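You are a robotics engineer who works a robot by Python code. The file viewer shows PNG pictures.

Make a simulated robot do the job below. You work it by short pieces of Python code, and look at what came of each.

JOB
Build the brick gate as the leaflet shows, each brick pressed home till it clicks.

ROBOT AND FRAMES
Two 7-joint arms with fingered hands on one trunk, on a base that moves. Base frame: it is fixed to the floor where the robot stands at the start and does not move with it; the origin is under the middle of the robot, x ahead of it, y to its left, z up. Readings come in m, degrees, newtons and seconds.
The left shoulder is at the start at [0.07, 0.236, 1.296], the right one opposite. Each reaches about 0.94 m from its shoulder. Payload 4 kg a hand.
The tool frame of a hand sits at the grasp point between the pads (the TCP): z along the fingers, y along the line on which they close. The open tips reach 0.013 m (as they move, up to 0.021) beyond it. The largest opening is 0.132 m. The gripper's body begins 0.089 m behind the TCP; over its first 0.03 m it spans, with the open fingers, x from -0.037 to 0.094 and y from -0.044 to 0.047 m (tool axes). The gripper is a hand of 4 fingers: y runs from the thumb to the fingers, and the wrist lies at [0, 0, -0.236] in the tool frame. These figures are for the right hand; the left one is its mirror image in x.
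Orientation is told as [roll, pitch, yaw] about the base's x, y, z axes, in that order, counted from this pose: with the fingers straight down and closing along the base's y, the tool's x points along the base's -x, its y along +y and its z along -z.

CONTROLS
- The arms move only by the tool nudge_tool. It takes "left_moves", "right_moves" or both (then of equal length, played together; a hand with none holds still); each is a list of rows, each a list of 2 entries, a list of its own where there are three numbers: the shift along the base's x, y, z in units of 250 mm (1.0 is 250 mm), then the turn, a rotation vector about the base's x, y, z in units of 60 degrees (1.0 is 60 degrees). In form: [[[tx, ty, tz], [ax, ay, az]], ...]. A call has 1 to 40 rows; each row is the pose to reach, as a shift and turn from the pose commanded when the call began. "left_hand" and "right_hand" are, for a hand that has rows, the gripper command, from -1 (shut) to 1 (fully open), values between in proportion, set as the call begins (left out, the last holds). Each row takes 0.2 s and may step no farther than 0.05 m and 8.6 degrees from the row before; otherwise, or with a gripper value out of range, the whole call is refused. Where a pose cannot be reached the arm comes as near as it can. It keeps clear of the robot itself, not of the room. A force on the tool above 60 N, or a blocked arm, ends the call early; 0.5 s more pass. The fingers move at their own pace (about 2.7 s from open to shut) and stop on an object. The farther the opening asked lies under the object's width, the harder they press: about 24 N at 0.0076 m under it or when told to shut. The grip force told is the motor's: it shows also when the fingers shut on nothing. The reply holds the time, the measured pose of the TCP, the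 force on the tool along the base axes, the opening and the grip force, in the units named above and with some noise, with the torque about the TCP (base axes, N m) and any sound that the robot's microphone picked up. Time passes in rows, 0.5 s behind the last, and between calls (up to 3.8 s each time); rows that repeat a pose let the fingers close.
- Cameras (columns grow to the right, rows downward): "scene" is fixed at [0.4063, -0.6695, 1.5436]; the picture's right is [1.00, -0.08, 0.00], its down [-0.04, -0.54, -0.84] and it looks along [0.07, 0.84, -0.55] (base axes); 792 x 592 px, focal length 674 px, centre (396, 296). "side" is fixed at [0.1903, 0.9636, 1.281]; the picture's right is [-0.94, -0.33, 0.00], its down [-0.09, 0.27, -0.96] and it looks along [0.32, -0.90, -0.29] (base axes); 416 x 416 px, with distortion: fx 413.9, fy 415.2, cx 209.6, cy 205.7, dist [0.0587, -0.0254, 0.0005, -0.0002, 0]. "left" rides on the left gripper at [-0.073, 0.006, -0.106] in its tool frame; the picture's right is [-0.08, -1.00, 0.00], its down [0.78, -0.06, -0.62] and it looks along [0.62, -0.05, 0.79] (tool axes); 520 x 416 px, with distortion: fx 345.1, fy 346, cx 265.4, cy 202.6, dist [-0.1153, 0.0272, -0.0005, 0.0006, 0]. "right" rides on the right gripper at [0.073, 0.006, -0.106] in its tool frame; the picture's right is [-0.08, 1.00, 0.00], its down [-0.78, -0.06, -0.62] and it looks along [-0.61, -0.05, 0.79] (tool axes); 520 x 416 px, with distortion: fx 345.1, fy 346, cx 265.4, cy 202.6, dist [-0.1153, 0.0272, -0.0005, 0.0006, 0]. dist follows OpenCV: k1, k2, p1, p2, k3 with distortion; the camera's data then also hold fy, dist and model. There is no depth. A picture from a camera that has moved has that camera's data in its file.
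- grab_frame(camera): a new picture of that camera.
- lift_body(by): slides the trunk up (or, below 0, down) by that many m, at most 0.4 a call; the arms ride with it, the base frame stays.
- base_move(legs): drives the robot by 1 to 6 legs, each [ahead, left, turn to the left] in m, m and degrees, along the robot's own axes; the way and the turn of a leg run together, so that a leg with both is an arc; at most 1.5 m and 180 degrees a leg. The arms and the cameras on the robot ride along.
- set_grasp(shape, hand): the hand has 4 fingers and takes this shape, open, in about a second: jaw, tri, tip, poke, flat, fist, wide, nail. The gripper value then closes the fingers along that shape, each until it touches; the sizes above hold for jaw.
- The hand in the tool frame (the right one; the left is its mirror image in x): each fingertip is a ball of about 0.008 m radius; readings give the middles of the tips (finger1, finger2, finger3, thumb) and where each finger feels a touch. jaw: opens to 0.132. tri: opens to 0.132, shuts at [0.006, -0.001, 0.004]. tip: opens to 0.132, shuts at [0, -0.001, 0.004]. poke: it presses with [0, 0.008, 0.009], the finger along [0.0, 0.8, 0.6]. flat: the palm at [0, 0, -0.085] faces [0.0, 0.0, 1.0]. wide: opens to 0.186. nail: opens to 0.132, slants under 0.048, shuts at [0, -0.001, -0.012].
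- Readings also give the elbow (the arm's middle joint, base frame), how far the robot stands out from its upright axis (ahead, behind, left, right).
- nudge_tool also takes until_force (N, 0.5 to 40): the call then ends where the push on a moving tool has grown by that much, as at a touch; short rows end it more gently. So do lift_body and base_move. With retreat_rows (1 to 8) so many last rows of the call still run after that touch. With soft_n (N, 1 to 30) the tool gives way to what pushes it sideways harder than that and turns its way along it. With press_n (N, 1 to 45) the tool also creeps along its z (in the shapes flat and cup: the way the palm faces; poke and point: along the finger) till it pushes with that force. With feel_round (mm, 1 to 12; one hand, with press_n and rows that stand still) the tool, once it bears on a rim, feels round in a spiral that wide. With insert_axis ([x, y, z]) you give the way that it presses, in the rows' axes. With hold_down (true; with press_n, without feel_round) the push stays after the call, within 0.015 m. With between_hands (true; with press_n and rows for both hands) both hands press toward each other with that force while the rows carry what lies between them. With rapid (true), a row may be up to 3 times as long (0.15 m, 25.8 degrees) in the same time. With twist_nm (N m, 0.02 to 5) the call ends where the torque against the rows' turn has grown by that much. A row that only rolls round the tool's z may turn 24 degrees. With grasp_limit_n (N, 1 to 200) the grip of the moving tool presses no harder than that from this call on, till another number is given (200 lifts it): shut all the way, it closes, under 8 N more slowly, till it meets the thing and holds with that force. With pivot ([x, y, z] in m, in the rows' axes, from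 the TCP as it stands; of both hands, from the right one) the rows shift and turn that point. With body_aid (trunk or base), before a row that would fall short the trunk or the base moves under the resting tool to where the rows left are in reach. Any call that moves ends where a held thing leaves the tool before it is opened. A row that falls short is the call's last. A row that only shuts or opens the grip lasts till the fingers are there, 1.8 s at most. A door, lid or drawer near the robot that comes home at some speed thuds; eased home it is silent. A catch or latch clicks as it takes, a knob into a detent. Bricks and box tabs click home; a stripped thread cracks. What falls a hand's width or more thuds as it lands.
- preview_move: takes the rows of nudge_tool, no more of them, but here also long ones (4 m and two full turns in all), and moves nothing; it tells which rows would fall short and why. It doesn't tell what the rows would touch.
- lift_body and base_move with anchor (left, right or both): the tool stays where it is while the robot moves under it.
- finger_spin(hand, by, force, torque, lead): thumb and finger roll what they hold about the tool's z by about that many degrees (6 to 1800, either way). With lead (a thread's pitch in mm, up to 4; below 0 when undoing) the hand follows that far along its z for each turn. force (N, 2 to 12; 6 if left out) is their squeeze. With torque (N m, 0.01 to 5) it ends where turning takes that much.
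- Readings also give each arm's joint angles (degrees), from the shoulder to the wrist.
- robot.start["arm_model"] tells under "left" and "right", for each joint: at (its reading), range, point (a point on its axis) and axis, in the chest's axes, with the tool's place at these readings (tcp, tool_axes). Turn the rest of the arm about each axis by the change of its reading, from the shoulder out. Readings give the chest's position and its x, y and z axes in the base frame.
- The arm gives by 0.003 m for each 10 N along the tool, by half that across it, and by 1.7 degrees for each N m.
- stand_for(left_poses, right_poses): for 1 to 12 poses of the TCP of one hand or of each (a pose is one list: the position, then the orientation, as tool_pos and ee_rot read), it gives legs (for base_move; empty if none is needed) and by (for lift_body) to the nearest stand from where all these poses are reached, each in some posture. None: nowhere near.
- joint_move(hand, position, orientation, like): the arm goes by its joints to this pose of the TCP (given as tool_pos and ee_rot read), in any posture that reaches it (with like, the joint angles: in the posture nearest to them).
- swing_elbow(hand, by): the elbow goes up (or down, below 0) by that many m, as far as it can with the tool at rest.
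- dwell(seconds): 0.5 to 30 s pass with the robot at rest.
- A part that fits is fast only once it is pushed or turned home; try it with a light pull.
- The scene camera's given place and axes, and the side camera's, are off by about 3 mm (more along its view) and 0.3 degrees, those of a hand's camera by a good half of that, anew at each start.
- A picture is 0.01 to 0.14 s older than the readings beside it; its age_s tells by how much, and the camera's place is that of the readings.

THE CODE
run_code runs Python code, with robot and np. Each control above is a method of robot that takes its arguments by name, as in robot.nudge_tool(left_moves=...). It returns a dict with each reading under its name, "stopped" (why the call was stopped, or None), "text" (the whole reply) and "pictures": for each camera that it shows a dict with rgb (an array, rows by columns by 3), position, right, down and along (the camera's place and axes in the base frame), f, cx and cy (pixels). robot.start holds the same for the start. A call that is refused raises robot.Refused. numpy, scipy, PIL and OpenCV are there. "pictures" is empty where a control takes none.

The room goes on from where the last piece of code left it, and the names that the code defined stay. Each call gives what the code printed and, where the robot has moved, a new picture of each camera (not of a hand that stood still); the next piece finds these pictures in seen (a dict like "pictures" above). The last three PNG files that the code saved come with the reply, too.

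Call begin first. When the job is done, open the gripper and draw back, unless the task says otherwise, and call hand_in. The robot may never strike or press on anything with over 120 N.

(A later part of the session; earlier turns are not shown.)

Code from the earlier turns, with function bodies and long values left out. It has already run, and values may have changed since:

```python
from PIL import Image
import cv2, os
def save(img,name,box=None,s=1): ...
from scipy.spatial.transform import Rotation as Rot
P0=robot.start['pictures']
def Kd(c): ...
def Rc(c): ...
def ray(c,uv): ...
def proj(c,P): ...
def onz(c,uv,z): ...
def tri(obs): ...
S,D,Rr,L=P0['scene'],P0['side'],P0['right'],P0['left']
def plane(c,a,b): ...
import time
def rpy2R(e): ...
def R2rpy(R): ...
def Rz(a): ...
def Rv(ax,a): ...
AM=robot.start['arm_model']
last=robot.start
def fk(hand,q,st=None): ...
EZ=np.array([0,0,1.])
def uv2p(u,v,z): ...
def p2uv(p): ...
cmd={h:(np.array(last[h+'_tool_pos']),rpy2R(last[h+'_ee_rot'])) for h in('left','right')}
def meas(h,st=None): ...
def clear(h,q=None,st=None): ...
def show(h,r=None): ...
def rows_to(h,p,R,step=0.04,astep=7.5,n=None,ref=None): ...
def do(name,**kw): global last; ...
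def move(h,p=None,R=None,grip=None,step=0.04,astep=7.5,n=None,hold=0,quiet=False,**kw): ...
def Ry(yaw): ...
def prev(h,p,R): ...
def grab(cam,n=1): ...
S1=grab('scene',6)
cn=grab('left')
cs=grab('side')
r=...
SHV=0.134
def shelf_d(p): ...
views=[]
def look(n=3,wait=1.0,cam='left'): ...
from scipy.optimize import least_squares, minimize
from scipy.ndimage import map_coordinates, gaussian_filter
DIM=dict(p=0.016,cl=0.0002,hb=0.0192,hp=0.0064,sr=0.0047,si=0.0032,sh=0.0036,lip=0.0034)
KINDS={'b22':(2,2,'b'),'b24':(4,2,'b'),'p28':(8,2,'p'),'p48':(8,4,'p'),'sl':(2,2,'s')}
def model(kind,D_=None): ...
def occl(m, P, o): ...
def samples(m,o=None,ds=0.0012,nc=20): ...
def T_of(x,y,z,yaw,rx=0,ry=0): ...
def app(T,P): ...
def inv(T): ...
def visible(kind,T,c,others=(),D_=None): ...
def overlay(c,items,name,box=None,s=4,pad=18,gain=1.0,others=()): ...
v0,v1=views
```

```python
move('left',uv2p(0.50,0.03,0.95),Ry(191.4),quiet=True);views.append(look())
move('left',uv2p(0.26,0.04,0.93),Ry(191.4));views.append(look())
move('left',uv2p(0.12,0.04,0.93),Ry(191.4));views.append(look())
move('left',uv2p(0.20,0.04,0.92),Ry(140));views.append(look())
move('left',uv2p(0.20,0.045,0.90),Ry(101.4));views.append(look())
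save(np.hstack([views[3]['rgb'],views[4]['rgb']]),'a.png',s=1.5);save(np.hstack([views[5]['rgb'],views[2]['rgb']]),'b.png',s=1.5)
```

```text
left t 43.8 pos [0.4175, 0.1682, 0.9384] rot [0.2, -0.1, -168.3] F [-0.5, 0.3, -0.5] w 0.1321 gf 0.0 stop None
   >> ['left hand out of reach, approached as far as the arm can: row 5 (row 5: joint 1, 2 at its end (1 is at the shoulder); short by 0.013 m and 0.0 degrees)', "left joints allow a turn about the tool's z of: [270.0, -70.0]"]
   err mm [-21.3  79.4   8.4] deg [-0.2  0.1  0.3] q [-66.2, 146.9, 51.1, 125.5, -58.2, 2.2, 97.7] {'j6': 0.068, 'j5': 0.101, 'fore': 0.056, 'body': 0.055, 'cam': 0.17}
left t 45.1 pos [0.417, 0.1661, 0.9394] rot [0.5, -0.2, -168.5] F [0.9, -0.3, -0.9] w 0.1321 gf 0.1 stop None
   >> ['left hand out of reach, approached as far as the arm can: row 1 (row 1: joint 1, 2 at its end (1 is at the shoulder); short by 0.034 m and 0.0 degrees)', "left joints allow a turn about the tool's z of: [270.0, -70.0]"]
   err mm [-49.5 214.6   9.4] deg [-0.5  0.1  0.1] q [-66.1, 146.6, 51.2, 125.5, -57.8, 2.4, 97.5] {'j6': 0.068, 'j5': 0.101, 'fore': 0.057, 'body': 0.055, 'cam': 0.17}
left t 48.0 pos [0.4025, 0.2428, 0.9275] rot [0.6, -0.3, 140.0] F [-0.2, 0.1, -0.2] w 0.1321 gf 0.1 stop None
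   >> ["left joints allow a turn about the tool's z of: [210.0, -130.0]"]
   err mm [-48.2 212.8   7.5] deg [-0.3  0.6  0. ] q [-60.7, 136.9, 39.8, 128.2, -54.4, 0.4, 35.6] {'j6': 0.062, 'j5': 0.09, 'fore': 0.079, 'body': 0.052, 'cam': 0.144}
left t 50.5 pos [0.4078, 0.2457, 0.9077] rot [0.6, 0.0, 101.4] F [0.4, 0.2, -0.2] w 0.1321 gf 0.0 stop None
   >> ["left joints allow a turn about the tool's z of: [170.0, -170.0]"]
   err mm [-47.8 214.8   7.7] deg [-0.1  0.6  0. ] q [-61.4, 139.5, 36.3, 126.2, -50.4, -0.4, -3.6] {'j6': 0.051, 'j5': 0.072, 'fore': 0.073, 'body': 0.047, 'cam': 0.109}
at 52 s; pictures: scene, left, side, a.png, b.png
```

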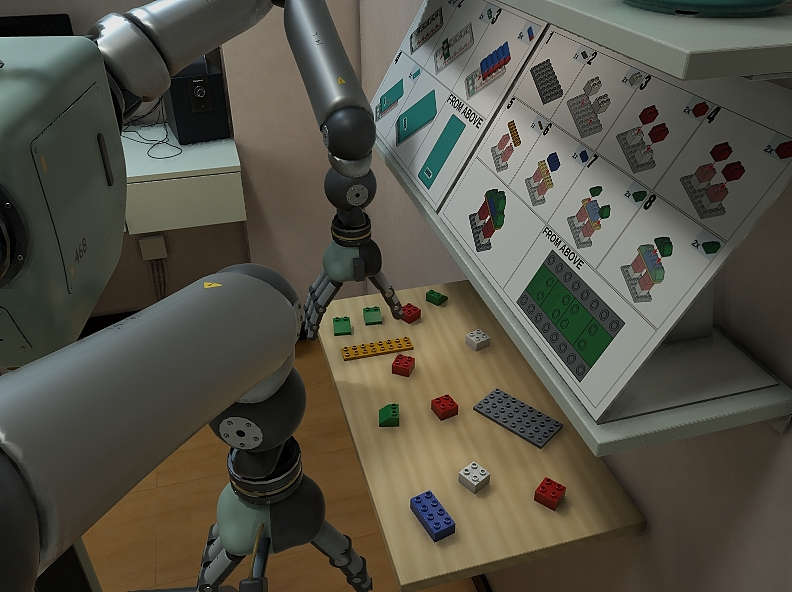

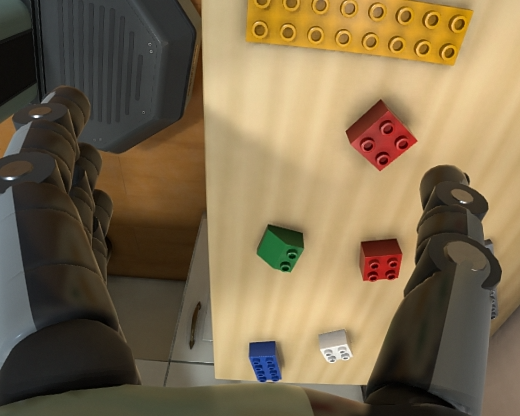

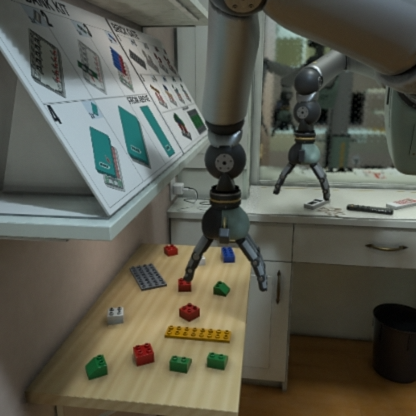

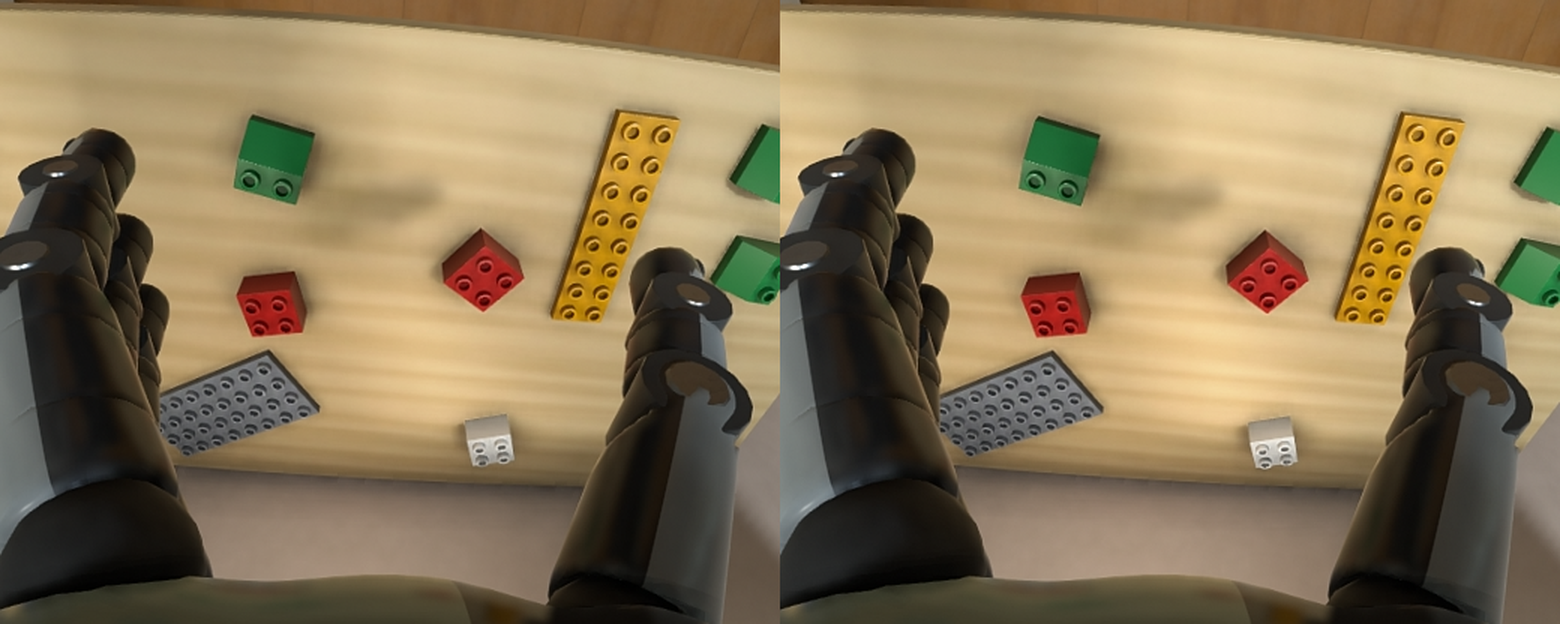

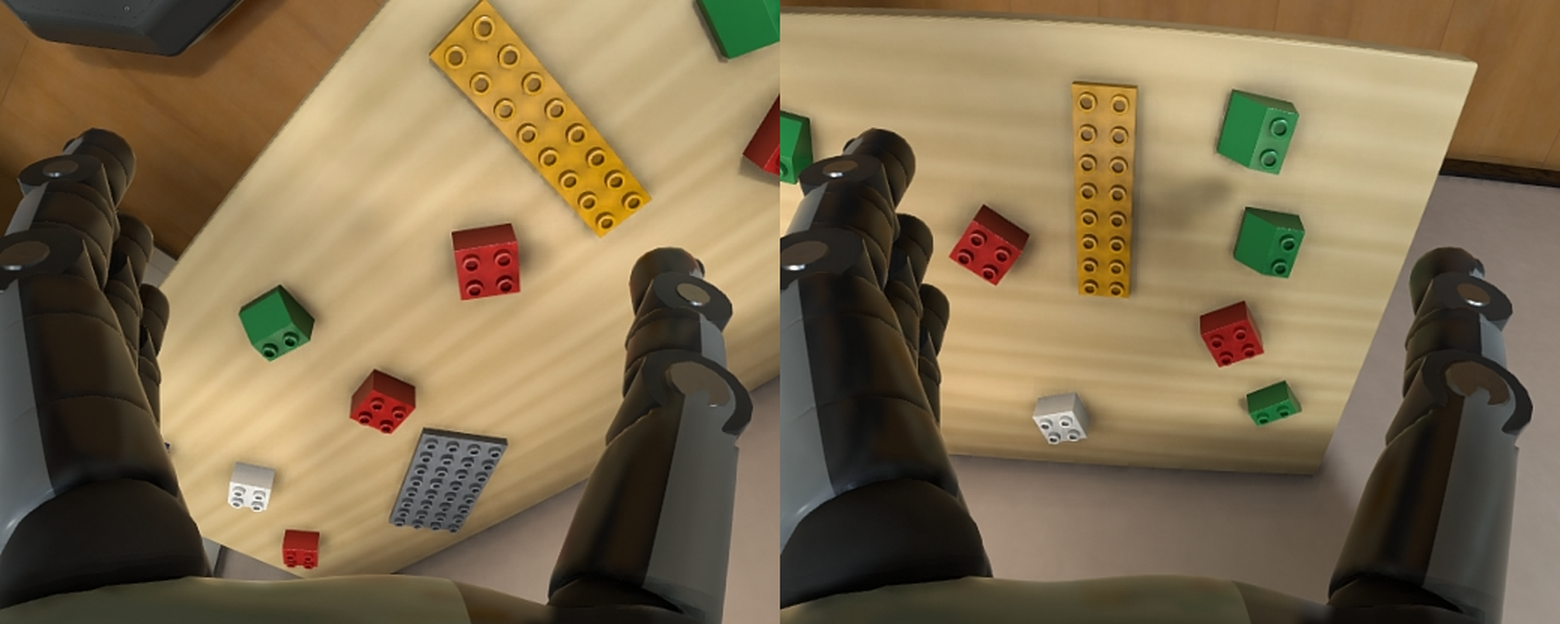

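```python
class Short(Exception): pass
def sync(h): cmd[h]=meas(h)
sync('left');sync('right')
def move(h,p=None,R=None,grip=None,step=0.04,astep=7.5,n=None,hold=0,quiet=False,check=True,**kw):
    p=cmd[h][0] if p is None else np.array(p,float); R=cmd[h][1] if R is None else R
    rows=rows_to(h,p,R,step,astep,n)
    if check and (np.linalg.norm(p-cmd[h][0])>0.012 or np.abs(rows[-1][1]).max()>0.05):
        t=robot.preview_move(**{h+'_moves':rows})['text']
        if 'every row is in reach' not in t: raise Short(t.split('\n')[0])
    rows+= [rows[-1]]*hold
    a={h+'_moves':rows}
    if grip is not None: a[h+'_hand']=float(grip)
    r=do('nudge_tool',**a,**kw)
    pm,Rm=meas(h); short='out of reach' in r['text']
    if r['stopped'] or short or 'press_n' in kw or 'soft_n' in kw: cmd[h]=(pm,Rm)
    else: cmd[h]=(p.copy(),R.copy())
    if not quiet or short:
        show(h); print('   err mm',np.round((pm-p)*1000,1),'deg',np.round(np.degrees(Rot.from_matrix(Rm@R.T).as_rotvec()),1),'q',last[h+'_joint angles'],clear(h))
    if short: raise Short('fell short')
    if r['stopped'] and 'until_force' not in kw and 'press_n' not in kw: raise Short('stopped: '+str(r['stopped']))
    return r
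def show(h,r=None):
    r=r or last
    print(h,'t',r['time_s'],'pos',r[h+'_tool_pos'],'rot',r[h+'_ee_rot'],'F',r[h+'_force'],'w',r[h+'_gripper_width'],'gf',r[h+'_gripper_force'],'stop',r['stopped'])
    extra=[l for l in r['text'].split('\n') if not any(l.startswith(k) for k in('time_s','left_','right_','trunk travel','robot x','stands out','chest','left joints allow','right joints allow'))]
    if extra: print('   >>',extra)
def jac(h,q,st):
    pts,ax,tcp,Rt=fk(h,q,st)
    return np.vstack([np.cross(ax,tcp-pts).T,ax.T]),tcp,Rt
def ik(h,p,R,q0,st=None,center=0.0,it=60):
    st=st or last;rg=np.array(AM[h]['range']);q=np.array(q0,float)
    for i in range(it):
        J,tcp,Rt=jac(h,q,st);e=np.r_[p-tcp,Rot.from_matrix(R@Rt.T).as_rotvec()*0.3];J=J*np.array([1,1,1,.3,.3,.3])[:,None]
        Ji=J.T@np.linalg.inv(J@J.T+1e-5*np.eye(6));dq=Ji@e
        if center and i<it-8:
            x=(q-rg.mean(1))/(np.ptp(rg,axis=1)/2);dq+=(np.eye(7)-Ji@J)@(-center*x**5)
        dq*=min(1,0.3/(np.abs(dq).max()+1e-9));q=np.clip(q+np.degrees(dq),rg[:,0],rg[:,1])
        if not center and np.linalg.norm(e)<1e-5:break
    J,tcp,Rt=jac(h,q,st);e=np.r_[p-tcp,Rot.from_matrix(R@Rt.T).as_rotvec()*0.3]
    return q,np.linalg.norm(e),np.min(np.minimum(q-rg[:,0],rg[:,1]-q))
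def stand(dx=0,dy=0,dz=0): return {'chest axes':np.eye(3),'chest position':np.array([0.004+dx,dy,1.295+dz])}
rng=np.random.default_rng(0)
def sols(h,p,R,st,n=14):
    rg=np.array(AM[h]['range']);out=[]
    for i in range(n):
        q,e,m=ik(h,p,R,rg[:,0]+np.ptp(rg,axis=1)*rng.uniform(0.15,0.85,7),st,center=0.3,it=50)
        if e<5e-4 and not any(np.abs(q-o[0]).max()<15 for o in out): out.append((q,m))
    return sorted(out,key=lambda o:-o[1])
for dx,dz in((0,0),(0,0.12),(-0.1,0),(-0.1,0.1)):
    st=stand(dx,0,dz);print('stand',dx,dz)
    for q,m in sols('left',uv2p(0.19,0.06,0.86),Ry(101.4),st)[:3]:
        print('  ',np.round(q),round(m),clear('left',q,st),fk('left',q,st)[0][3])
```

```text
stand 0 0
   [  90.   12. -113.   95.  -67.   -2.    5.] 17 {'j6': 0.033, 'j5': 0.03, 'fore': 0.033, 'body': 0.048, 'cam': 0.135} [0.4162 0.277  1.2853]
stand 0 0.12
   [ 63.  12. -95.  77. -73. -23. -16.] 11 {'j6': 0.033, 'j5': 0.004, 'fore': 0.011, 'body': 0.048, 'cam': 0.135} [0.3781 0.2767 1.2575]
   [  19.   -5.  -46.   76.   74. -101.  163.] 9 {'j6': 0.032, 'j5': 0.099, 'fore': 0.111, 'body': 0.048, 'cam': 0.135} [0.2038 0.1843 1.0974]
stand -0.1 0
   [  88.    6. -111.   69.  -69.    5.  -14.] 15 {'j6': 0.033, 'j5': 0.038, 'fore': 0.049, 'body': 0.048, 'cam': 0.135} [0.318  0.2407 1.2716]
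stand -0.1 0.1
   [  72.    2. -103.   52.  -68.   -6.  -28.] 16 {'j6': 0.033, 'j5': 0.025, 'fore': 0.04, 'body': 0.048, 'cam': 0.135} [0.2991 0.2188 1.2806]
   [ 33. -20. -21.  51.  71. -86. 149.] 3 {'j6': 0.032, 'j5': 0.09, 'fore': 0.108, 'body': 0.048, 'cam': 0.135} [0.1697 0.1068 1.1396]
at 52 s; pictures: none, as the robot has not moved
```

```python
def prep(c):
    if 'f32' not in c:
        im=c['rgb'].astype(np.float32);c['f32']=np.dstack([gaussian_filter(im[...,k],0.5) for k in range(3)])
    return c['f32']
def edge_search(c,uv,nrm,k,sig=None,dark=None):
    im=prep(c);s=np.arange(-k-0.75,k+0.76,0.25)
    X=uv[:,None,0]+nrm[:,None,0]*s;Y=uv[:,None,1]+nrm[:,None,1]*s
    pr=np.stack([map_coordinates(im[...,j],[Y,X],order=1,mode='nearest') for j in range(3)],-1)
    g=np.linalg.norm(pr[:,4:]-pr[:,:-4],axis=-1);ss=s[2:-2]
    g=(g[:,:-2]+2*g[:,1:-1]+g[:,2:])/4;ss=ss[1:-1]
    pk=np.zeros_like(g,bool);pk[:,1:-1]=(g[:,1:-1]>=g[:,:-2])&(g[:,1:-1]>g[:,2:])
    sc=np.where(pk,np.sqrt(g)*np.exp(-0.5*(ss/(sig or k*0.8))**2),0);i=sc.argmax(1);ar=np.arange(len(uv));ok=sc[ar,i]>0
    i=np.clip(i,1,g.shape[1]-2);a,b,cc=g[ar,i-1],g[ar,i],g[ar,i+1]
    off=ss[i]+0.25*np.clip(0.5*(a-cc)/(a-2*b+cc-1e-9),-1,1)
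    w=np.clip((b-3)/20,0,1)*ok
    Hh,W=im.shape[:2];w*=(uv[:,0]>2)&(uv[:,0]<W-3)&(uv[:,1]>2)&(uv[:,1]<Hh-3)
    if 'mask' in c: w*=c['mask'][np.clip(uv[:,1].round().astype(int),0,Hh-1),np.clip(uv[:,0].round().astype(int),0,W-1)]
    return off,w
def corr(kind,T,c,k,others=(),types=(0,1,2,3,4),D_=None):
    P,Tg,ty,vis=visible(kind,T,c,others,D_);vis&=np.isin(ty,types)
    Pw=app(T,P);vis&=((Pw-c['position'])@Rc(c)[2])>0.5*np.linalg.norm(Pw-c['position'],axis=1)
    idx=np.where(vis)[0]
    if len(idx)==0: return idx,np.zeros((0,2)),np.zeros((0,2)),np.zeros(0)
    uv=proj(c,Pw[idx]);t=proj(c,app(T,P[idx]+Tg[idx]*1e-4))-uv;t/=np.linalg.norm(t,axis=1)[:,None]+1e-12
    n=np.c_[-t[:,1],t[:,0]];off,w=edge_search(c,uv,n,k)
    w=w*np.array([1,0.8,0.6,0.6,0.5])[ty[idx]];g=w>0
    return idx[g],(uv+n*off[:,None])[g],n[g],w[g]
def fit(kind,T0,cs,dof=(0,1,5),ks=(6,4,3,2,1.5,1.25,1.25),others=(),prior=None,types=None):
    # dof: 0-2 shift (base axes, mm), 3-5 turn (base axes, deg)
    T=T0.copy();P=samples(model(kind))[0];dof=list(dof)
    def upd(T,x):
        v=np.zeros(6);v[dof]=x;T2=T.copy();T2[:3,3]+=v[:3]/1000;T2[:3,:3]=Rot.from_rotvec(np.radians(v[3:])).as_matrix()@T[:3,:3];return T2
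    for k in ks:
        C=[corr(kind,T,c,k,others,types or ((0,1) if k>2.5 else (0,1,2,3,4))) for c in cs]
        def res(x):
            T2=upd(T,x);o=[((proj(c,app(T2,P[i]))-q)*n).sum(1)*w for c,(i,q,n,w) in zip(cs,C) if len(i)]
            if prior is not None:
                d=np.r_[(T2[:3,3]-T0[:3,3])*1000,np.degrees(Rot.from_matrix(T2[:3,:3]@T0[:3,:3].T).as_rotvec())];o.append(d*np.array(prior))
            return np.concatenate(o)
        s=least_squares(res,np.zeros(len(dof)),loss='cauchy',f_scale=max(0.3,k/4),diff_step=None,x_scale=1.0);T=upd(T,s.x)
    r=res(s.x);return T,dict(n=len(r),med=round(float(np.median(np.abs(r))),2),inl=round(float(np.mean(np.abs(r)<0.4)),2))
def desc(T):
    e=Rot.from_matrix(T[:3,:3]).as_euler('xyz',degrees=True);return 'xyz %.4f %.4f %.4f  rpy %.1f %.1f %.1f  uv %.3f %.3f'%(*T[:3,3],*e,*p2uv(T[:3,3])[:2])
def score(kind,T,c,sig=1.5):
    key='g%g'%sig
    if key not in c:
        im=c['rgb'].astype(np.float32);c[key]=[np.dstack([gaussian_filter(im[...,k],sig,order=o) for k in range(3)]) for o in((0,1),(1,0))]
    gx,gy=c[key];P,Tg,ty,vis=visible(kind,T,c);vis&=ty<2
    uv=proj(c,app(T,P[vis]));t=proj(c,app(T,P[vis]+Tg[vis]*1e-4))-uv;t/=np.linalg.norm(t,axis=1)[:,None]+1e-12
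    g=np.stack([map_coordinates(gx[...,j],uv.T[::-1],order=1)*-t[:,1]+map_coordinates(gy[...,j],uv.T[::-1],order=1)*t[:,0] for j in range(3)],1)
    return np.sqrt(np.linalg.norm(g,axis=1)).mean()
zt=0.797
init={'blue':('b24',(433,516),0.01),'w1':('b22',(474,477),0.01),'r1':('b22',(549.5,493),0.01),'g1':('sl',(389,416),0.008),'r2':('b22',(444.5,407),0.01),
 'plate':('p48',(518,418),0.004),'r3':('b22',(403,365.5),0.01),'yel':('p28',(377,349),0.004),'w2':('b22',(477.5,340),0.01),'r4':('b22',(409,313),0.01),
 'g2':('sl',(436.5,298),0.008),'g3':('sl',(373,316),0.008),'g4':('sl',(342,326),0.008)}
parts={};kind={}
for n,(k,uv,dz) in init.items():
    p=onz(S1,uv,zt+dz);per={'b22':90,'sl':360}.get(k,180)
    best=max(((score(k,T_of(p[0],p[1],zt,a),S1),a) for a in range(0,per,5)))
    T,inf=fit(k,T_of(p[0],p[1],zt,best[1]),[S1],ks=(3,2,1.5,1.25),types=(0,1));parts[n]=T;kind[n]=k;print(n,desc(T),inf)
overlay(S1,[(kind[n],parts[n]) for n in parts],'a.png',s=4.5);
```

```text
blue xyz 0.5016 -0.0799 0.7970  rpy 0.0 0.0 114.5  uv 0.082 0.068 {'n': 251, 'med': 0.18, 'inl': 0.91}
w1 xyz 0.5692 -0.0190 0.7970  rpy 0.0 0.0 37.9  uv 0.129 0.146 {'n': 179, 'med': 0.09, 'inl': 0.96}
r1 xyz 0.6685 -0.0565 0.7970  rpy 0.0 0.0 49.2  uv 0.072 0.236 {'n': 169, 'med': 0.14, 'inl': 0.9}
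g1 xyz 0.4575 0.1180 0.7970  rpy 0.0 0.0 175.8  uv 0.285 0.064 {'n': 153, 'med': 0.06, 'inl': 0.91}
r2 xyz 0.5475 0.1289 0.7970  rpy 0.0 0.0 22.5  uv 0.278 0.154 {'n': 170, 'med': 0.16, 'inl': 0.93}
plate xyz 0.6628 0.1024 0.7970  rpy 0.0 0.0 132.6  uv 0.229 0.262 {'n': 324, 'med': 0.17, 'inl': 0.89}
r3 xyz 0.4912 0.2393 0.7970  rpy 0.0 0.0 65.4  uv 0.397 0.121 {'n': 167, 'med': 0.17, 'inl': 0.92}
yel xyz 0.4486 0.2991 0.7970  rpy 0.0 0.0 10.9  uv 0.464 0.091 {'n': 280, 'med': 0.18, 'inl': 0.89}
w2 xyz 0.6327 0.3018 0.7970  rpy 0.0 0.0 29.4  uv 0.430 0.272 {'n': 165, 'med': 0.11, 'inl': 0.95}
r4 xyz 0.5167 0.3976 0.7970  rpy 0.0 0.0 40.4  uv 0.547 0.177 {'n': 156, 'med': 0.16, 'inl': 0.94}
g2 xyz 0.5777 0.4548 0.7970  rpy 0.0 0.0 -135.8  uv 0.591 0.248 {'n': 136, 'med': 0.13, 'inl': 0.82}
g3 xyz 0.4451 0.3952 0.7970  rpy 0.0 0.0 -83.5  uv 0.559 0.107 {'n': 147, 'med': 0.18, 'inl': 0.82}
g4 xyz 0.3866 0.3657 0.7970  rpy 0.0 0.0 -87.0  uv 0.542 0.044 {'n': 144, 'med': 0.14, 'inl': 0.88}
at 52 s; pictures: a.png
```

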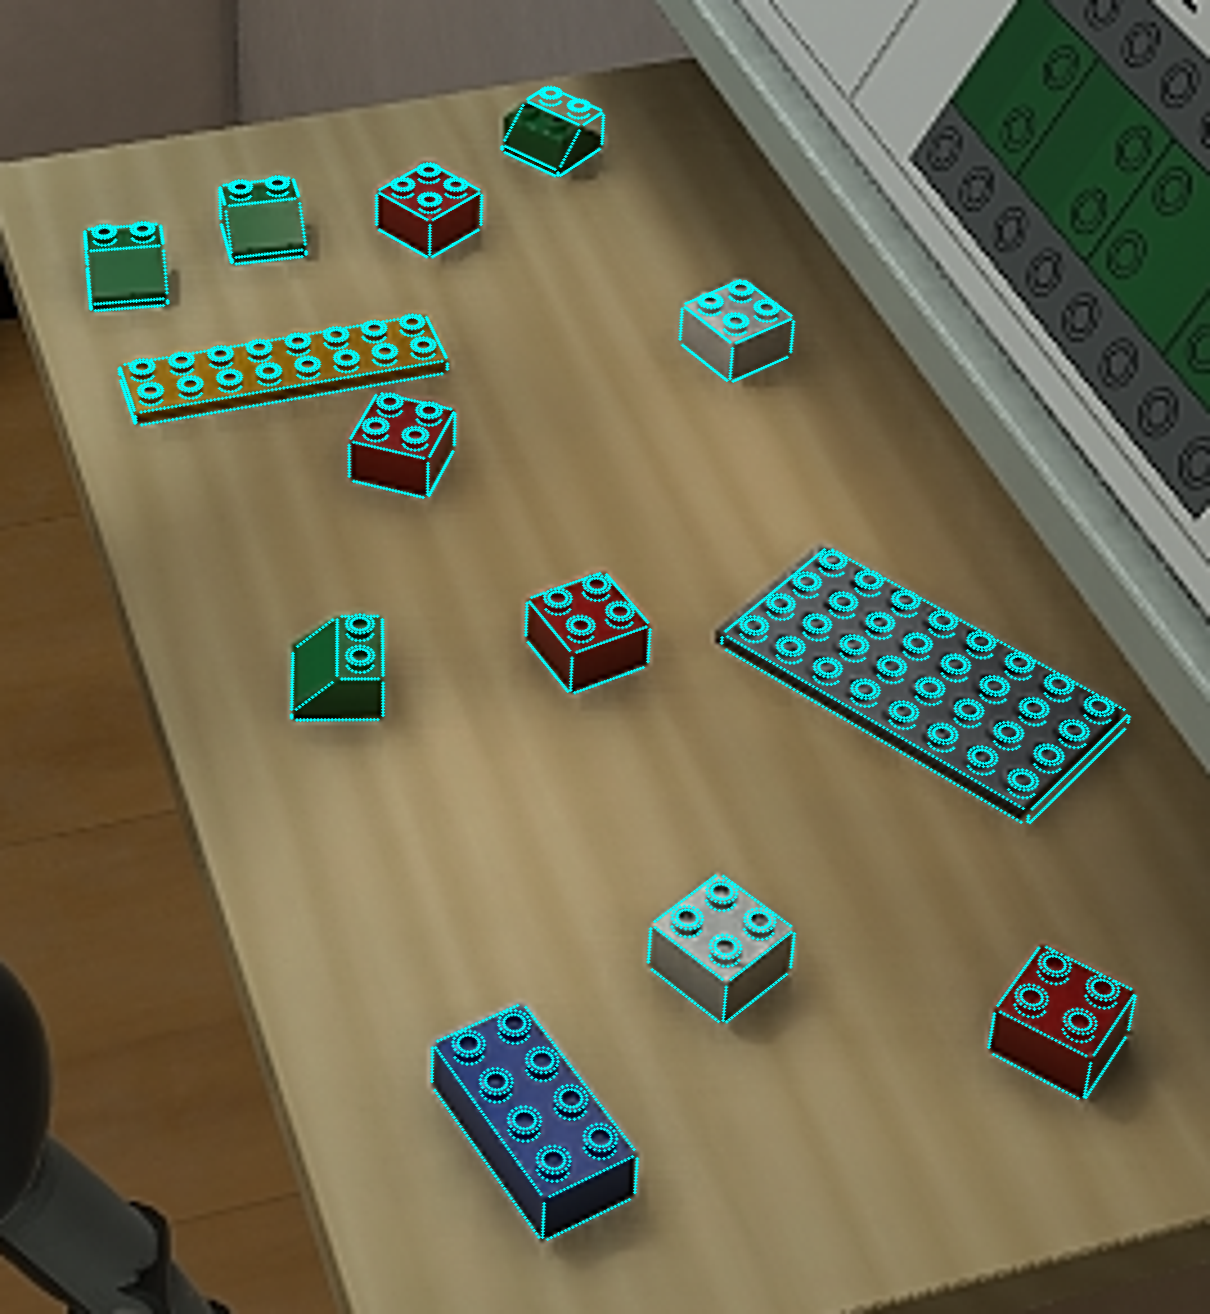

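```python
mk=np.ones((416,520),np.uint8)
cv2.fillPoly(mk,[np.array([(0,108),(45,92),(65,82),(85,88),(94,110),(88,138),(104,150),(104,188),(115,200),(110,290),(122,330),(142,382),(300,380),(365,398),(402,290),(414,230),(417,175),(440,161),(470,168),(492,205),(487,235),(505,265),(495,310),(490,416),(0,416)])],0)
OPENMASK=mk.astype(float)
for c in views:c['mask']=OPENMASK
parts['g2']=fit('sl',T_of(0.574,0.445,zt,44),[S1],ks=(4,3,2,1.5,1.25),types=(0,1))[0];print(desc(parts['g2']))
zt=0.80
for n in parts:
    p=onz(S1,proj(S1,parts[n][:3,3]),zt);parts[n][:3,3]=p
def inview(c,T,mg=12):
    uv=proj(c,T[:3,3]+[0,0,0.01]);q=(T[:3,3]-c['position'])
    return (q@Rc(c)[2]>0.6*np.linalg.norm(q)) and mg<uv[0]<520-mg and mg<uv[1]<416-mg and c.get('mask',np.ones((416,520)))[int(uv[1]),int(uv[0])]>0
per={}
for n in parts:
    for i,c in enumerate(views):
        if i!=4 and inview(c,parts[n]):
            T,inf=fit(kind[n],parts[n],[c],ks=(8,6,4,3,2,1.5,1.25));per[n,i]=T;print(n,i,desc(T),inf)
overlay(views[3],[(kind[n],T) for (n,i),T in per.items() if i==3],'a.png',s=3);
overlay(views[2],[(kind[n],T) for (n,i),T in per.items() if i==2],'b.png',s=3);
```

```text
xyz 0.5780 0.4544 0.7970  rpy 0.0 0.0 46.5  uv 0.591 0.249
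blue 0 xyz 0.4974 -0.0766 0.8000  rpy 0.0 0.0 115.4  uv 0.086 0.065 {'n': 286, 'med': 0.23, 'inl': 0.7}
blue 6 xyz 0.4975 -0.0758 0.8000  rpy 0.0 0.0 115.1  uv 0.087 0.065 {'n': 503, 'med': 0.29, 'inl': 0.66}
w1 0 xyz 0.5602 -0.0164 0.8000  rpy 0.0 0.0 30.2  uv 0.133 0.138 {'n': 298, 'med': 0.31, 'inl': 0.61}
w1 5 xyz 0.5639 -0.0151 0.8000  rpy 0.0 0.0 38.0  uv 0.133 0.142 {'n': 345, 'med': 0.22, 'inl': 0.73}
w1 6 xyz 0.5631 -0.0159 0.8000  rpy 0.0 0.0 38.6  uv 0.133 0.141 {'n': 330, 'med': 0.25, 'inl': 0.76}
r1 5 xyz 0.6623 -0.0514 0.8000  rpy 0.0 0.0 47.8  uv 0.078 0.231 {'n': 325, 'med': 0.23, 'inl': 0.72}
g1 0 xyz 0.4523 0.1176 0.8000  rpy 0.0 0.0 178.8  uv 0.286 0.059 {'n': 260, 'med': 0.22, 'inl': 0.73}
g1 3 xyz 0.4561 0.1161 0.8000  rpy 0.0 0.0 177.5  uv 0.283 0.062 {'n': 243, 'med': 0.27, 'inl': 0.69}
g1 5 xyz 0.4542 0.1172 0.8000  rpy 0.0 0.0 178.5  uv 0.285 0.061 {'n': 251, 'med': 0.24, 'inl': 0.72}
g1 6 xyz 0.4532 0.1165 0.8000  rpy 0.0 0.0 179.3  uv 0.284 0.060 {'n': 249, 'med': 0.22, 'inl': 0.75}
r2 0 xyz 0.5412 0.1292 0.8000  rpy 0.0 0.0 24.3  uv 0.279 0.148 {'n': 331, 'med': 0.32, 'inl': 0.62}
r2 3 xyz 0.5451 0.1276 0.8000  rpy 0.0 0.0 23.0  uv 0.277 0.152 {'n': 353, 'med': 0.24, 'inl': 0.66}
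r2 5 xyz 0.5432 0.1290 0.8000  rpy 0.0 0.0 23.1  uv 0.279 0.150 {'n': 337, 'med': 0.29, 'inl': 0.61}
r2 6 xyz 0.5422 0.1284 0.8000  rpy 0.0 0.0 23.5  uv 0.278 0.149 {'n': 326, 'med': 0.25, 'inl': 0.66}
plate 3 xyz 0.6609 0.1000 0.8000  rpy 0.0 0.0 132.7  uv 0.227 0.260 {'n': 1240, 'med': 0.18, 'inl': 0.8}
plate 5 xyz 0.6598 0.0983 0.8000  rpy 0.0 0.0 132.6  uv 0.226 0.258 {'n': 1505, 'med': 0.23, 'inl': 0.76}
r3 0 xyz 0.4855 0.2367 0.8000  rpy 0.0 0.0 65.4  uv 0.396 0.115 {'n': 340, 'med': 0.25, 'inl': 0.67}
r3 1 xyz 0.4863 0.2371 0.8000  rpy 0.0 0.0 65.1  uv 0.396 0.116 {'n': 313, 'med': 0.21, 'inl': 0.75}
r3 2 xyz 0.4880 0.2379 0.8000  rpy 0.0 0.0 65.5  uv 0.396 0.118 {'n': 323, 'med': 0.2, 'inl': 0.72}
r3 3 xyz 0.4892 0.2362 0.8000  rpy 0.0 0.0 65.3  uv 0.395 0.119 {'n': 357, 'med': 0.2, 'inl': 0.71}
r3 5 xyz 0.4874 0.2370 0.8000  rpy 0.0 0.0 65.7  uv 0.396 0.117 {'n': 322, 'med': 0.29, 'inl': 0.64}
r3 6 xyz 0.4861 0.2357 0.8000  rpy 0.0 0.0 65.3  uv 0.395 0.115 {'n': 314, 'med': 0.22, 'inl': 0.72}
yel 0 xyz 0.4434 0.2949 0.8000  rpy 0.0 0.0 11.1  uv 0.461 0.085 {'n': 915, 'med': 0.25, 'inl': 0.71}
yel 1 xyz 0.4467 0.2955 0.8000  rpy 0.0 0.0 11.0  uv 0.461 0.089 {'n': 844, 'med': 0.22, 'inl': 0.77}
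yel 2 xyz 0.4479 0.2951 0.8000  rpy 0.0 0.0 11.1  uv 0.460 0.090 {'n': 885, 'med': 0.23, 'inl': 0.75}
yel 3 xyz 0.4480 0.2950 0.8000  rpy 0.0 0.0 11.1  uv 0.460 0.090 {'n': 998, 'med': 0.24, 'inl': 0.73}
yel 5 xyz 0.4468 0.2955 0.8000  rpy 0.0 0.0 11.0  uv 0.461 0.089 {'n': 875, 'med': 0.31, 'inl': 0.62}
yel 6 xyz 0.4437 0.2944 0.8000  rpy 0.0 0.0 10.8  uv 0.461 0.085 {'n': 665, 'med': 0.27, 'inl': 0.7}
w2 1 xyz 0.6239 0.2987 0.8000  rpy 0.0 0.0 29.2  uv 0.429 0.263 {'n': 354, 'med': 0.16, 'inl': 0.77}
w2 2 xyz 0.6256 0.2991 0.8000  rpy 0.0 0.0 30.2  uv 0.429 0.265 {'n': 343, 'med': 0.2, 'inl': 0.8}
w2 3 xyz 0.6278 0.2977 0.8000  rpy 0.0 0.0 29.3  uv 0.427 0.267 {'n': 319, 'med': 0.2, 'inl': 0.75}
r4 0 xyz 0.5105 0.3921 0.8000  rpy 0.0 0.0 41.1  uv 0.543 0.170 {'n': 292, 'med': 0.26, 'inl': 0.68}
r4 1 xyz 0.5110 0.3914 0.8000  rpy 0.0 0.0 40.2  uv 0.542 0.171 {'n': 312, 'med': 0.18, 'inl': 0.72}
r4 2 xyz 0.5121 0.3917 0.8000  rpy 0.0 0.0 40.6  uv 0.543 0.172 {'n': 340, 'med': 0.22, 'inl': 0.61}
g2 2 xyz 0.5720 0.4474 0.8000  rpy 0.0 0.0 44.9  uv 0.585 0.241 {'n': 236, 'med': 0.27, 'inl': 0.61}
g3 1 xyz 0.4418 0.3882 0.8000  rpy 0.0 0.0 -82.1  uv 0.553 0.102 {'n': 262, 'med': 0.23, 'inl': 0.7}
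g3 2 xyz 0.4427 0.3881 0.8000  rpy 0.0 0.0 -81.8  uv 0.553 0.103 {'n': 269, 'med': 0.24, 'inl': 0.69}
g3 3 xyz 0.4438 0.3887 0.8000  rpy 0.0 0.0 -82.0  uv 0.553 0.104 {'n': 145, 'med': 0.21, 'inl': 0.81}
g4 0 xyz 0.3868 0.3596 0.8000  rpy 0.0 0.0 -85.9  uv 0.536 0.043 {'n': 109, 'med': 0.17, 'inl': 0.8}
g4 1 xyz 0.3846 0.3597 0.8000  rpy 0.0 0.0 -85.5  uv 0.536 0.040 {'n': 271, 'med': 0.33, 'inl': 0.58}
g4 2 xyz 0.3854 0.3593 0.8000  rpy 0.0 0.0 -85.4  uv 0.536 0.041 {'n': 268, 'med': 0.28, 'inl': 0.69}
at 52 s; pictures: a.png, b.png
```

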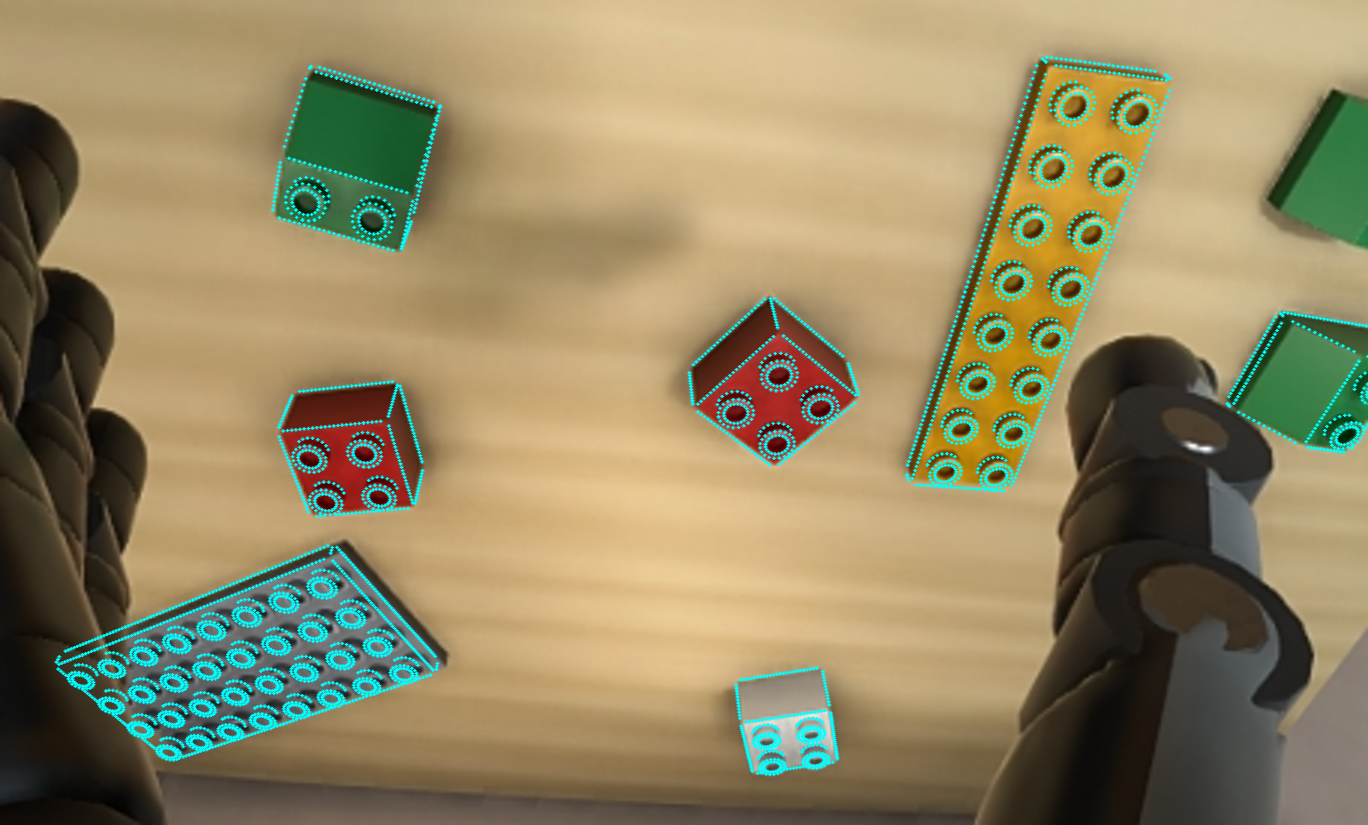

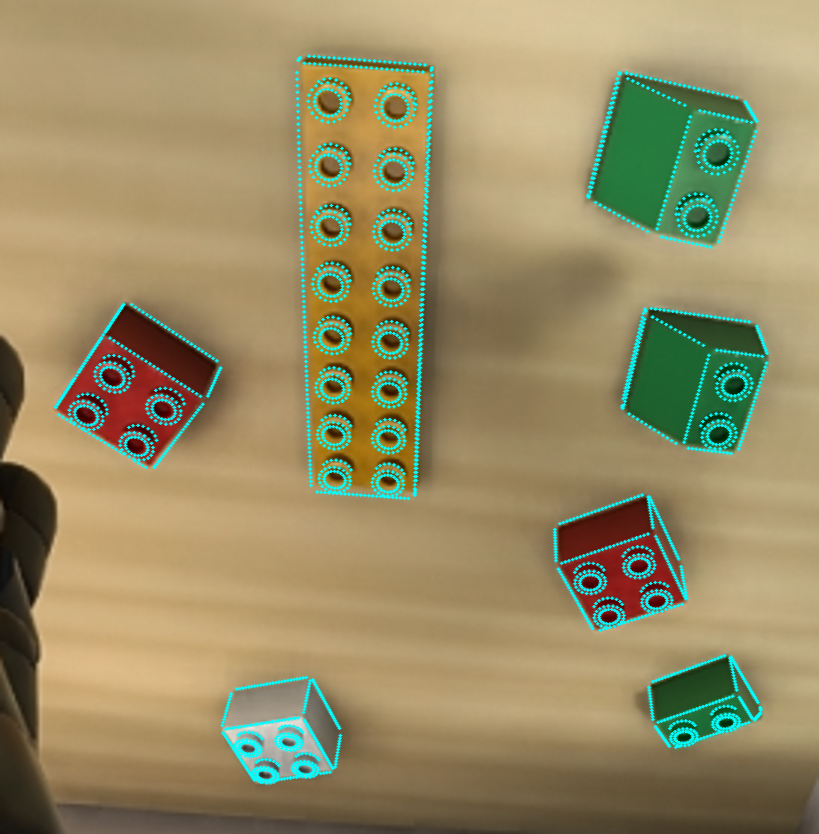

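```python
MOUNT={'left':np.zeros(6),'right':np.zeros(6),'scene':np.zeros(6),'side':np.zeros(6)}
def calib(c,mv,extra=None):
    # mv: shift (mm) and turn (deg) in the camera's own axes
    if 'raw' not in c: c['raw']=(np.array(c['position']),Rc(c))
    p,R=c['raw'];mv=np.array(mv)+(0 if extra is None else extra)
    c2=dict(c);c2['position']=p+R.T@mv[:3]/1000;R2=(R.T@Rot.from_rotvec(np.radians(mv[3:])).as_matrix()).T
    c2['right'],c2['down'],c2['along']=R2;return c2
def yawof(T): return np.degrees(np.arctan2(T[1,0],T[0,0]))
dimk=['cl','hb','hp','sr','si','sh','lip','p']
def bundle(vs,obs,parts,zt,mv,D0,ks=(3,2,1.5,1.25,1.25),sigv=(0.4,0.08),freedim=True):
    names=sorted({n for n,i in obs});nv=len(vs)
    x=np.r_[mv,zt*1000,[D0[k]*1000 for k in dimk],np.concatenate([[parts[n][0,3]*1000,parts[n][1,3]*1000,yawof(parts[n])] for n in names]),np.zeros(6*nv)]
    o1=7+len(dimk);o2=o1+3*len(names);x0=x.copy()
    def unpack(x):
        D_=dict(D0);D_.update({k:x[7+j]/1000 for j,k in enumerate(dimk)})
        return D_,{n:T_of(x[o1+3*j]/1000,x[o1+3*j+1]/1000,x[6]/1000,x[o1+3*j+2]) for j,n in enumerate(names)},[calib(c,x[:6],x[o2+6*i:o2+6*i+6]) for i,c in enumerate(vs)]
    for c in vs: prep(c);calib(c,mv)
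    for it,k in enumerate(ks):
        D_,Ts,cs=unpack(x)
        C={(n,i):corr(kind[n],obs[n,i] if it==0 else Ts[n],calib(vs[i],np.zeros(6)) if it==0 else cs[i],1.5 if it==0 else k,D_=D_) for n,i in obs}
        def res(x):
            D_,Ts,cs=unpack(x);Ps={kk:samples(model(kk,D_))[0] for kk in KINDS};o=[]
            for (n,i),(ix,q,nn,w) in C.items():
                if len(ix):
                    r=((proj(cs[i],app(Ts[n],Ps[kind[n]][ix]))-q)*nn).sum(1)*w;f=0.3 if it else 1.0
                    o.append(np.sign(r)*f*np.sqrt(np.log1p((r/f)**2)))
            o.append(x[:6]/np.r_[[2]*3,[0.25]*3]);o.append((x[o2:].reshape(-1,6)/np.r_[[sigv[0]]*3,[sigv[1]]*3]).ravel())
            o.append((x[7:o1]-x0[7:o1])/(np.array([1,1,1,1,1,1,1,0.2]) if freedim else 0.001))
            return np.concatenate(o)
        s=least_squares(res,x,max_nfev=6,diff_step=1e-6,x_scale='jac') if False else None
        for _ in range(3):
            r0=res(x);J=np.stack([(res(x+1e-3*np.eye(len(x))[j])-r0)/1e-3 for j in range(len(x))],1);x=x-np.linalg.lstsq(J,r0,rcond=None)[0]
        print(k,'rms',np.sqrt(np.mean(res(x)**2)).round(3),'mount',x[:6].round(2),'zt',x[6].round(1),dict(zip(dimk,x[7:o1].round(2))))
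    print('per view',x[o2:].reshape(-1,6).round(2))
    return x[:6],x[6]/1000,*unpack(x)
obs={k:v for k,v in per.items() if k not in(('w1',0),) and k[0]!='plate'}
P_init={n:[T for (m,i),T in obs.items() if m==n][-1] for n in {k[0] for k in obs}}
t0=time.time()
D1=dict(DIM,lip=0.006,sr=0.0045,si=0.0029)
mv,zt_,D2,Ts,cs=bundle(views,obs,P_init,0.80,np.zeros(6),D1,ks=(3,2,1.5,1.25));print(time.time()-t0)
```

```text
3 rms 0.325 mount [ 2.27 -1.28 -2.15 -0.16 -0.08 -0.22] zt 799.2 {'cl': np.float64(0.65), 'hb': np.float64(18.55), 'hp': np.float64(6.09), 'sr': np.float64(4.38), 'si': np.float64(2.86), 'sh': np.float64(4.13), 'lip': np.float64(5.63), 'p': np.float64(15.99)}
2 rms 0.214 mount [ 1.39 -0.21 -2.57 -0.08  0.08 -0.3 ] zt 799.9 {'cl': np.float64(0.56), 'hb': np.float64(18.58), 'hp': np.float64(5.95), 'sr': np.float64(4.47), 'si': np.float64(2.9), 'sh': np.float64(4.17), 'lip': np.float64(6.5), 'p': np.float64(15.89)}
1.5 rms 0.172 mount [ 1.32 -0.22 -2.51 -0.07  0.08 -0.29] zt 799.8 {'cl': np.float64(0.55), 'hb': np.float64(18.6), 'hp': np.float64(5.99), 'sr': np.float64(4.55), 'si': np.float64(2.91), 'sh': np.float64(4.21), 'lip': np.float64(6.66), 'p': np.float64(15.88)}
1.25 rms 0.164 mount [ 1.31 -0.22 -2.47 -0.06  0.08 -0.29] zt 799.8 {'cl': np.float64(0.55), 'hb': np.float64(18.6), 'hp': np.float64(5.99), 'sr': np.float64(4.57), 'si': np.float64(2.91), 'sh': np.float64(4.23), 'lip': np.float64(6.68), 'p': np.float64(15.88)}
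per view [[ 0.18 -0.22  0.06 -0.01  0.03 -0.05]
 [-0.19  0.38 -0.35 -0.07  0.03 -0.01]
 [ 0.26  0.08 -0.63  0.01 -0.01  0.09]
 [ 0.19 -0.18  0.66  0.03 -0.02  0.  ]
 [-0.    0.    0.   -0.    0.    0.  ]
 [-0.56  0.19  0.59  0.   -0.05 -0.05]
 [ 0.18 -0.26 -0.42  0.03  0.02 -0.01]]
28.169161319732666
at 52 s; pictures: none, as the robot has not moved
```

```python
zt=zt_;DIM.update(D2);DIM.update(hb=0.0189,hp=0.0062,cl=0.0004,p=0.01592);MOUNT['left']=mv.copy()
parts.update(Ts)
cs=[calib(c,mv) for c in views]
T,inf=fit('p48',T_of(0.658,0.103,zt,132.6),[cs[3],cs[5]]);print(desc(T),inf);parts['plate']=T
def fitcam(c,items,mv0,ks=(6,4,3,2,1.5,1.25),types=(0,1)):
    x=np.array(mv0,float);prep(c);calib(c,x)
    for k in ks:
        c2=calib(c,x);C=[corr(kd,T,c2,k,types=types) for kd,T in items];Ps=[app(T,samples(model(kd))[0][cc[0]]) for (kd,T),cc in zip(items,C)]
        def res(x):
            c2=calib(c,x);return np.concatenate([((proj(c2,P)-q)*n).sum(1)*w for P,(i,q,n,w) in zip(Ps,C) if len(i)]+[x/np.array([5,5,8,.5,.5,.5])])
        x=least_squares(res,x,loss='cauchy',f_scale=max(0.3,k/4)).x
    print(x,np.median(np.abs(res(x))));return x
MOUNT['scene']=fitcam(S1,[(kind[n],parts[n]) for n in parts],np.zeros(6))
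D1_=dict(P0['side']);MOUNT['side']=fitcam(D1_,[(kind[n],parts[n]) for n in parts],np.zeros(6))
Sc=calib(S1,MOUNT['scene'])
for n in parts:
    T,inf=fit(kind[n],parts[n],[Sc],ks=(3,2,1.5,1.25),types=(0,1));print(n,desc(parts[n]),'| scene diff',((T-parts[n])[:2,3]*1000).round(1),round(yawof(T)-yawof(parts[n]),1))
print('shelf',tri([(Sc,(359,118)),(calib(D1_,MOUNT['side']),(110,226))]),tri([(Sc,(360,125)),(calib(D1_,MOUNT['side']),(110,240))]))
print('table corners',p2uv(onz(Sc,[(401,586),(647,522),(310,304)],zt)))
def Rtilt(lean,tilt,camwall=True):
    # wrist leans toward the compass direction lean by tilt; left camera on the far (upper) side if camwall
    yaw=lean-180 if camwall else lean
    d=np.array([np.cos(np.radians(lean)),np.sin(np.radians(lean)),0])
    return Rv(np.cross(EZ,d),tilt)@Ry(yaw)
for n,lean in (('w1',218),('r1',228),('r2',203),('r3',155.4),('w2',209.4),('r4',220.6),('g2',225),('plate',132.6)):
    print(n)
    for dz in (0,-0.15):
        st=stand(0,0,dz)
        for q,m in sols('left',parts[n][:3,3]+[0,0,0.018],Rtilt(lean,33),st,n=8)[:2]:
            cl=clear('left',q,st);print('  ',dz,np.round(q),round(m),min(cl.values()),min(cl,key=cl.get),fk('left',q,st)[0][3].round(2))
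```

```text
xyz 0.6583 0.1061 0.7998  rpy 0.0 0.0 133.1  uv 0.234 0.259 {'n': 3358, 'med': 0.18, 'inl': 0.84}
[ 3.7384 -3.4476  8.1418 -0.167  -0.3508 -0.3245] 0.15085152481524372
[ 6.5564  5.2175  8.0149  0.0579 -0.2867 -0.0029] 0.20688945275617168
blue xyz 0.5013 -0.0774 0.7998  rpy 0.0 0.0 115.3  uv 0.085 0.068 | scene diff [-0.1 -0.1] -0.3
w1 xyz 0.5675 -0.0168 0.7998  rpy 0.0 0.0 38.5  uv 0.131 0.145 | scene diff [0.3 0.1] -0.1
r1 xyz 0.6663 -0.0527 0.7998  rpy 0.0 0.0 48.8  uv 0.076 0.235 | scene diff [ 0.4 -0.1] 0.7
g1 xyz 0.4560 0.1171 0.7998  rpy 0.0 0.0 177.9  uv 0.284 0.062 | scene diff [-0.   0.2] -1.2
r2 xyz 0.5452 0.1292 0.7998  rpy 0.0 0.0 23.6  uv 0.279 0.152 | scene diff [-0.1  0.2] -0.3
plate xyz 0.6583 0.1061 0.7998  rpy 0.0 0.0 133.1  uv 0.234 0.259 | scene diff [-0.6  0.3] 0.2
r3 xyz 0.4881 0.2380 0.7998  rpy 0.0 0.0 65.6  uv 0.397 0.118 | scene diff [ 0.2 -0.1] 0.3
yel xyz 0.4460 0.2966 0.7998  rpy 0.0 0.0 11.4  uv 0.462 0.088 | scene diff [-0.3 -0.2] -0.0
w2 xyz 0.6277 0.3008 0.7998  rpy 0.0 0.0 29.5  uv 0.430 0.267 | scene diff [0.3 0.1] 0.4
r4 xyz 0.5120 0.3945 0.7998  rpy 0.0 0.0 41.0  uv 0.545 0.172 | scene diff [ 0.2 -0.3] -0.2
g2 xyz 0.5721 0.4507 0.7998  rpy 0.0 0.0 45.3  uv 0.588 0.242 | scene diff [ 0.3 -0.2] 0.7
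g3 xyz 0.4415 0.3906 0.7998  rpy 0.0 0.0 -83.3  uv 0.555 0.102 | scene diff [-0.1  0.4] 0.0
g4 xyz 0.3837 0.3611 0.7998  rpy 0.0 0.0 -85.8  uv 0.538 0.040 | scene diff [-0.1  0.4] -0.6
shelf (array([0.4307, 0.5916, 1.1253]), [array([-0.2,  0.3]), array([-0.5, -0.4])]) (array([0.4315, 0.5936, 1.1104]), [array([-0.6,  0.6]), array([-1.2, -0.9])])
table corners [[ 0.002   0.0025  0.7998]
 [ 0.0049  0.3438  0.7998]
 [ 0.6403 -0.003   0.7998]]
w1
   0 [  40.   -4.  -80.   69.   62. -100.  138.] 15 0.098 j6 [0.3  0.18 1.04]
r1
   0 [  58.  -22.  -59.   22.  -29.  -77. -143.] 1 0.002 fore [0.34 0.08 1.14]
   -0.15 [  58.  -20.  -65.   44.   55. -105.  137.] 3 0.052 j6 [0.35 0.09 0.99]
   -0.15 [  60.  -20.  -35.   42.  -59. -104. -129.] 3 0.026 fore [0.36 0.1  1.01]
r2
   0 [ 26.  23. -67. 101.  57. -89. 121.] 26 0.101 j6 [0.23 0.34 1.  ]
   0 [  23.   19.  -40.  100.  -67.  -90. -141.] 17 0.053 j5 [0.23 0.33 1.  ]
   -0.15 [ 110.   14. -125.  115.  -73.  -23.  -57.] 11 0.057 fore [0.4  0.29 1.25]
   -0.15 [  39.   28.  -65.  118.   41. -112.  134.] 3 0.101 j6 [0.28 0.37 0.91]
r3
   0 [ -7.  26.   3. 115. -66. -51. 145.] 18 0.102 j5 [0.07 0.39 0.98]
   0 [  94.  -23.  141.  116.   58.  -46. -117.] 0 0.043 fore [0.4  0.12 1.3 ]
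   -0.15 [  82.   73.  -95.  133.  -52.  -27. -155.] 11 0.073 j5 [0.2  0.56 1.13]
   -0.15 [ -46.  129.   16.  134.  -19.  -23. -147.] 10 0.076 j5 [0.25 0.5  1.28]
w2
   0 [ 13.  12. -19.  92.  36. -76. 102.] 35 0.052 j6 [0.18 0.3  0.97]
   0 [ 14.   6. -15.  90.  49. -72.  83.] 29 0.052 j6 [0.18 0.26 0.97]
   -0.15 [ 21.  20. -17. 108.  12. -99. 123.] 16 0.052 j6 [0.22 0.35 0.85]
   -0.15 [  20.   13.   -5.  108.  -19. -100.  141.] 15 0.052 j6 [0.22 0.31 0.84]
r4
   0 [ -4.  21. -12. 109.  44. -79. 103.] 35 0.078 j6 [0.08 0.36 0.97]
   0 [  57.   60.  -86.  107.  -63.  -55. -102.] 21 0.008 j5 [0.24 0.52 1.19]
   -0.15 [-53. 136.  26. 124. -57. -28. -71.] 11 0.027 j5 [0.29 0.47 1.28]
   -0.15 [   6.   38.  -16.  125.   39. -105.  116.] 10 0.078 j6 [0.13 0.44 0.87]
g2
   0 [  5.  18.  -3.  96.  31. -77. 108.] 38 0.052 j6 [0.13 0.34 0.97]
   0 [  9.   8.   2.  94.  52. -72.  80.] 31 0.052 j6 [0.16 0.29 0.96]
   -0.15 [  12.   27.   -3.  111.   22. -100.  117.] 15 0.052 j6 [0.17 0.39 0.85]
   -0.15 [-54. 135.  25. 109. -52. -20. -80.] 12 -0.03 j5 [0.29 0.47 1.27]
plate
   0 [ 33.  19. -24.  73. -63. -41. 129.] 21 0.013 fore [0.28 0.34 1.03]
   0 [ 25.  -1.   8.  73. -63. -65. 100.] 21 0.052 j6 [0.25 0.23 1.  ]
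   -0.15 [  30.  -15.    2.   93.   42. -103.    6.] 8 0.052 j6 [0.26 0.14 0.87]
   -0.15 [ 58.  34. -50.  88. -74. -23. 166.] 6 -0.013 j5 [0.34 0.41 1.  ]
at 52 s; pictures: none, as the robot has not moved
```

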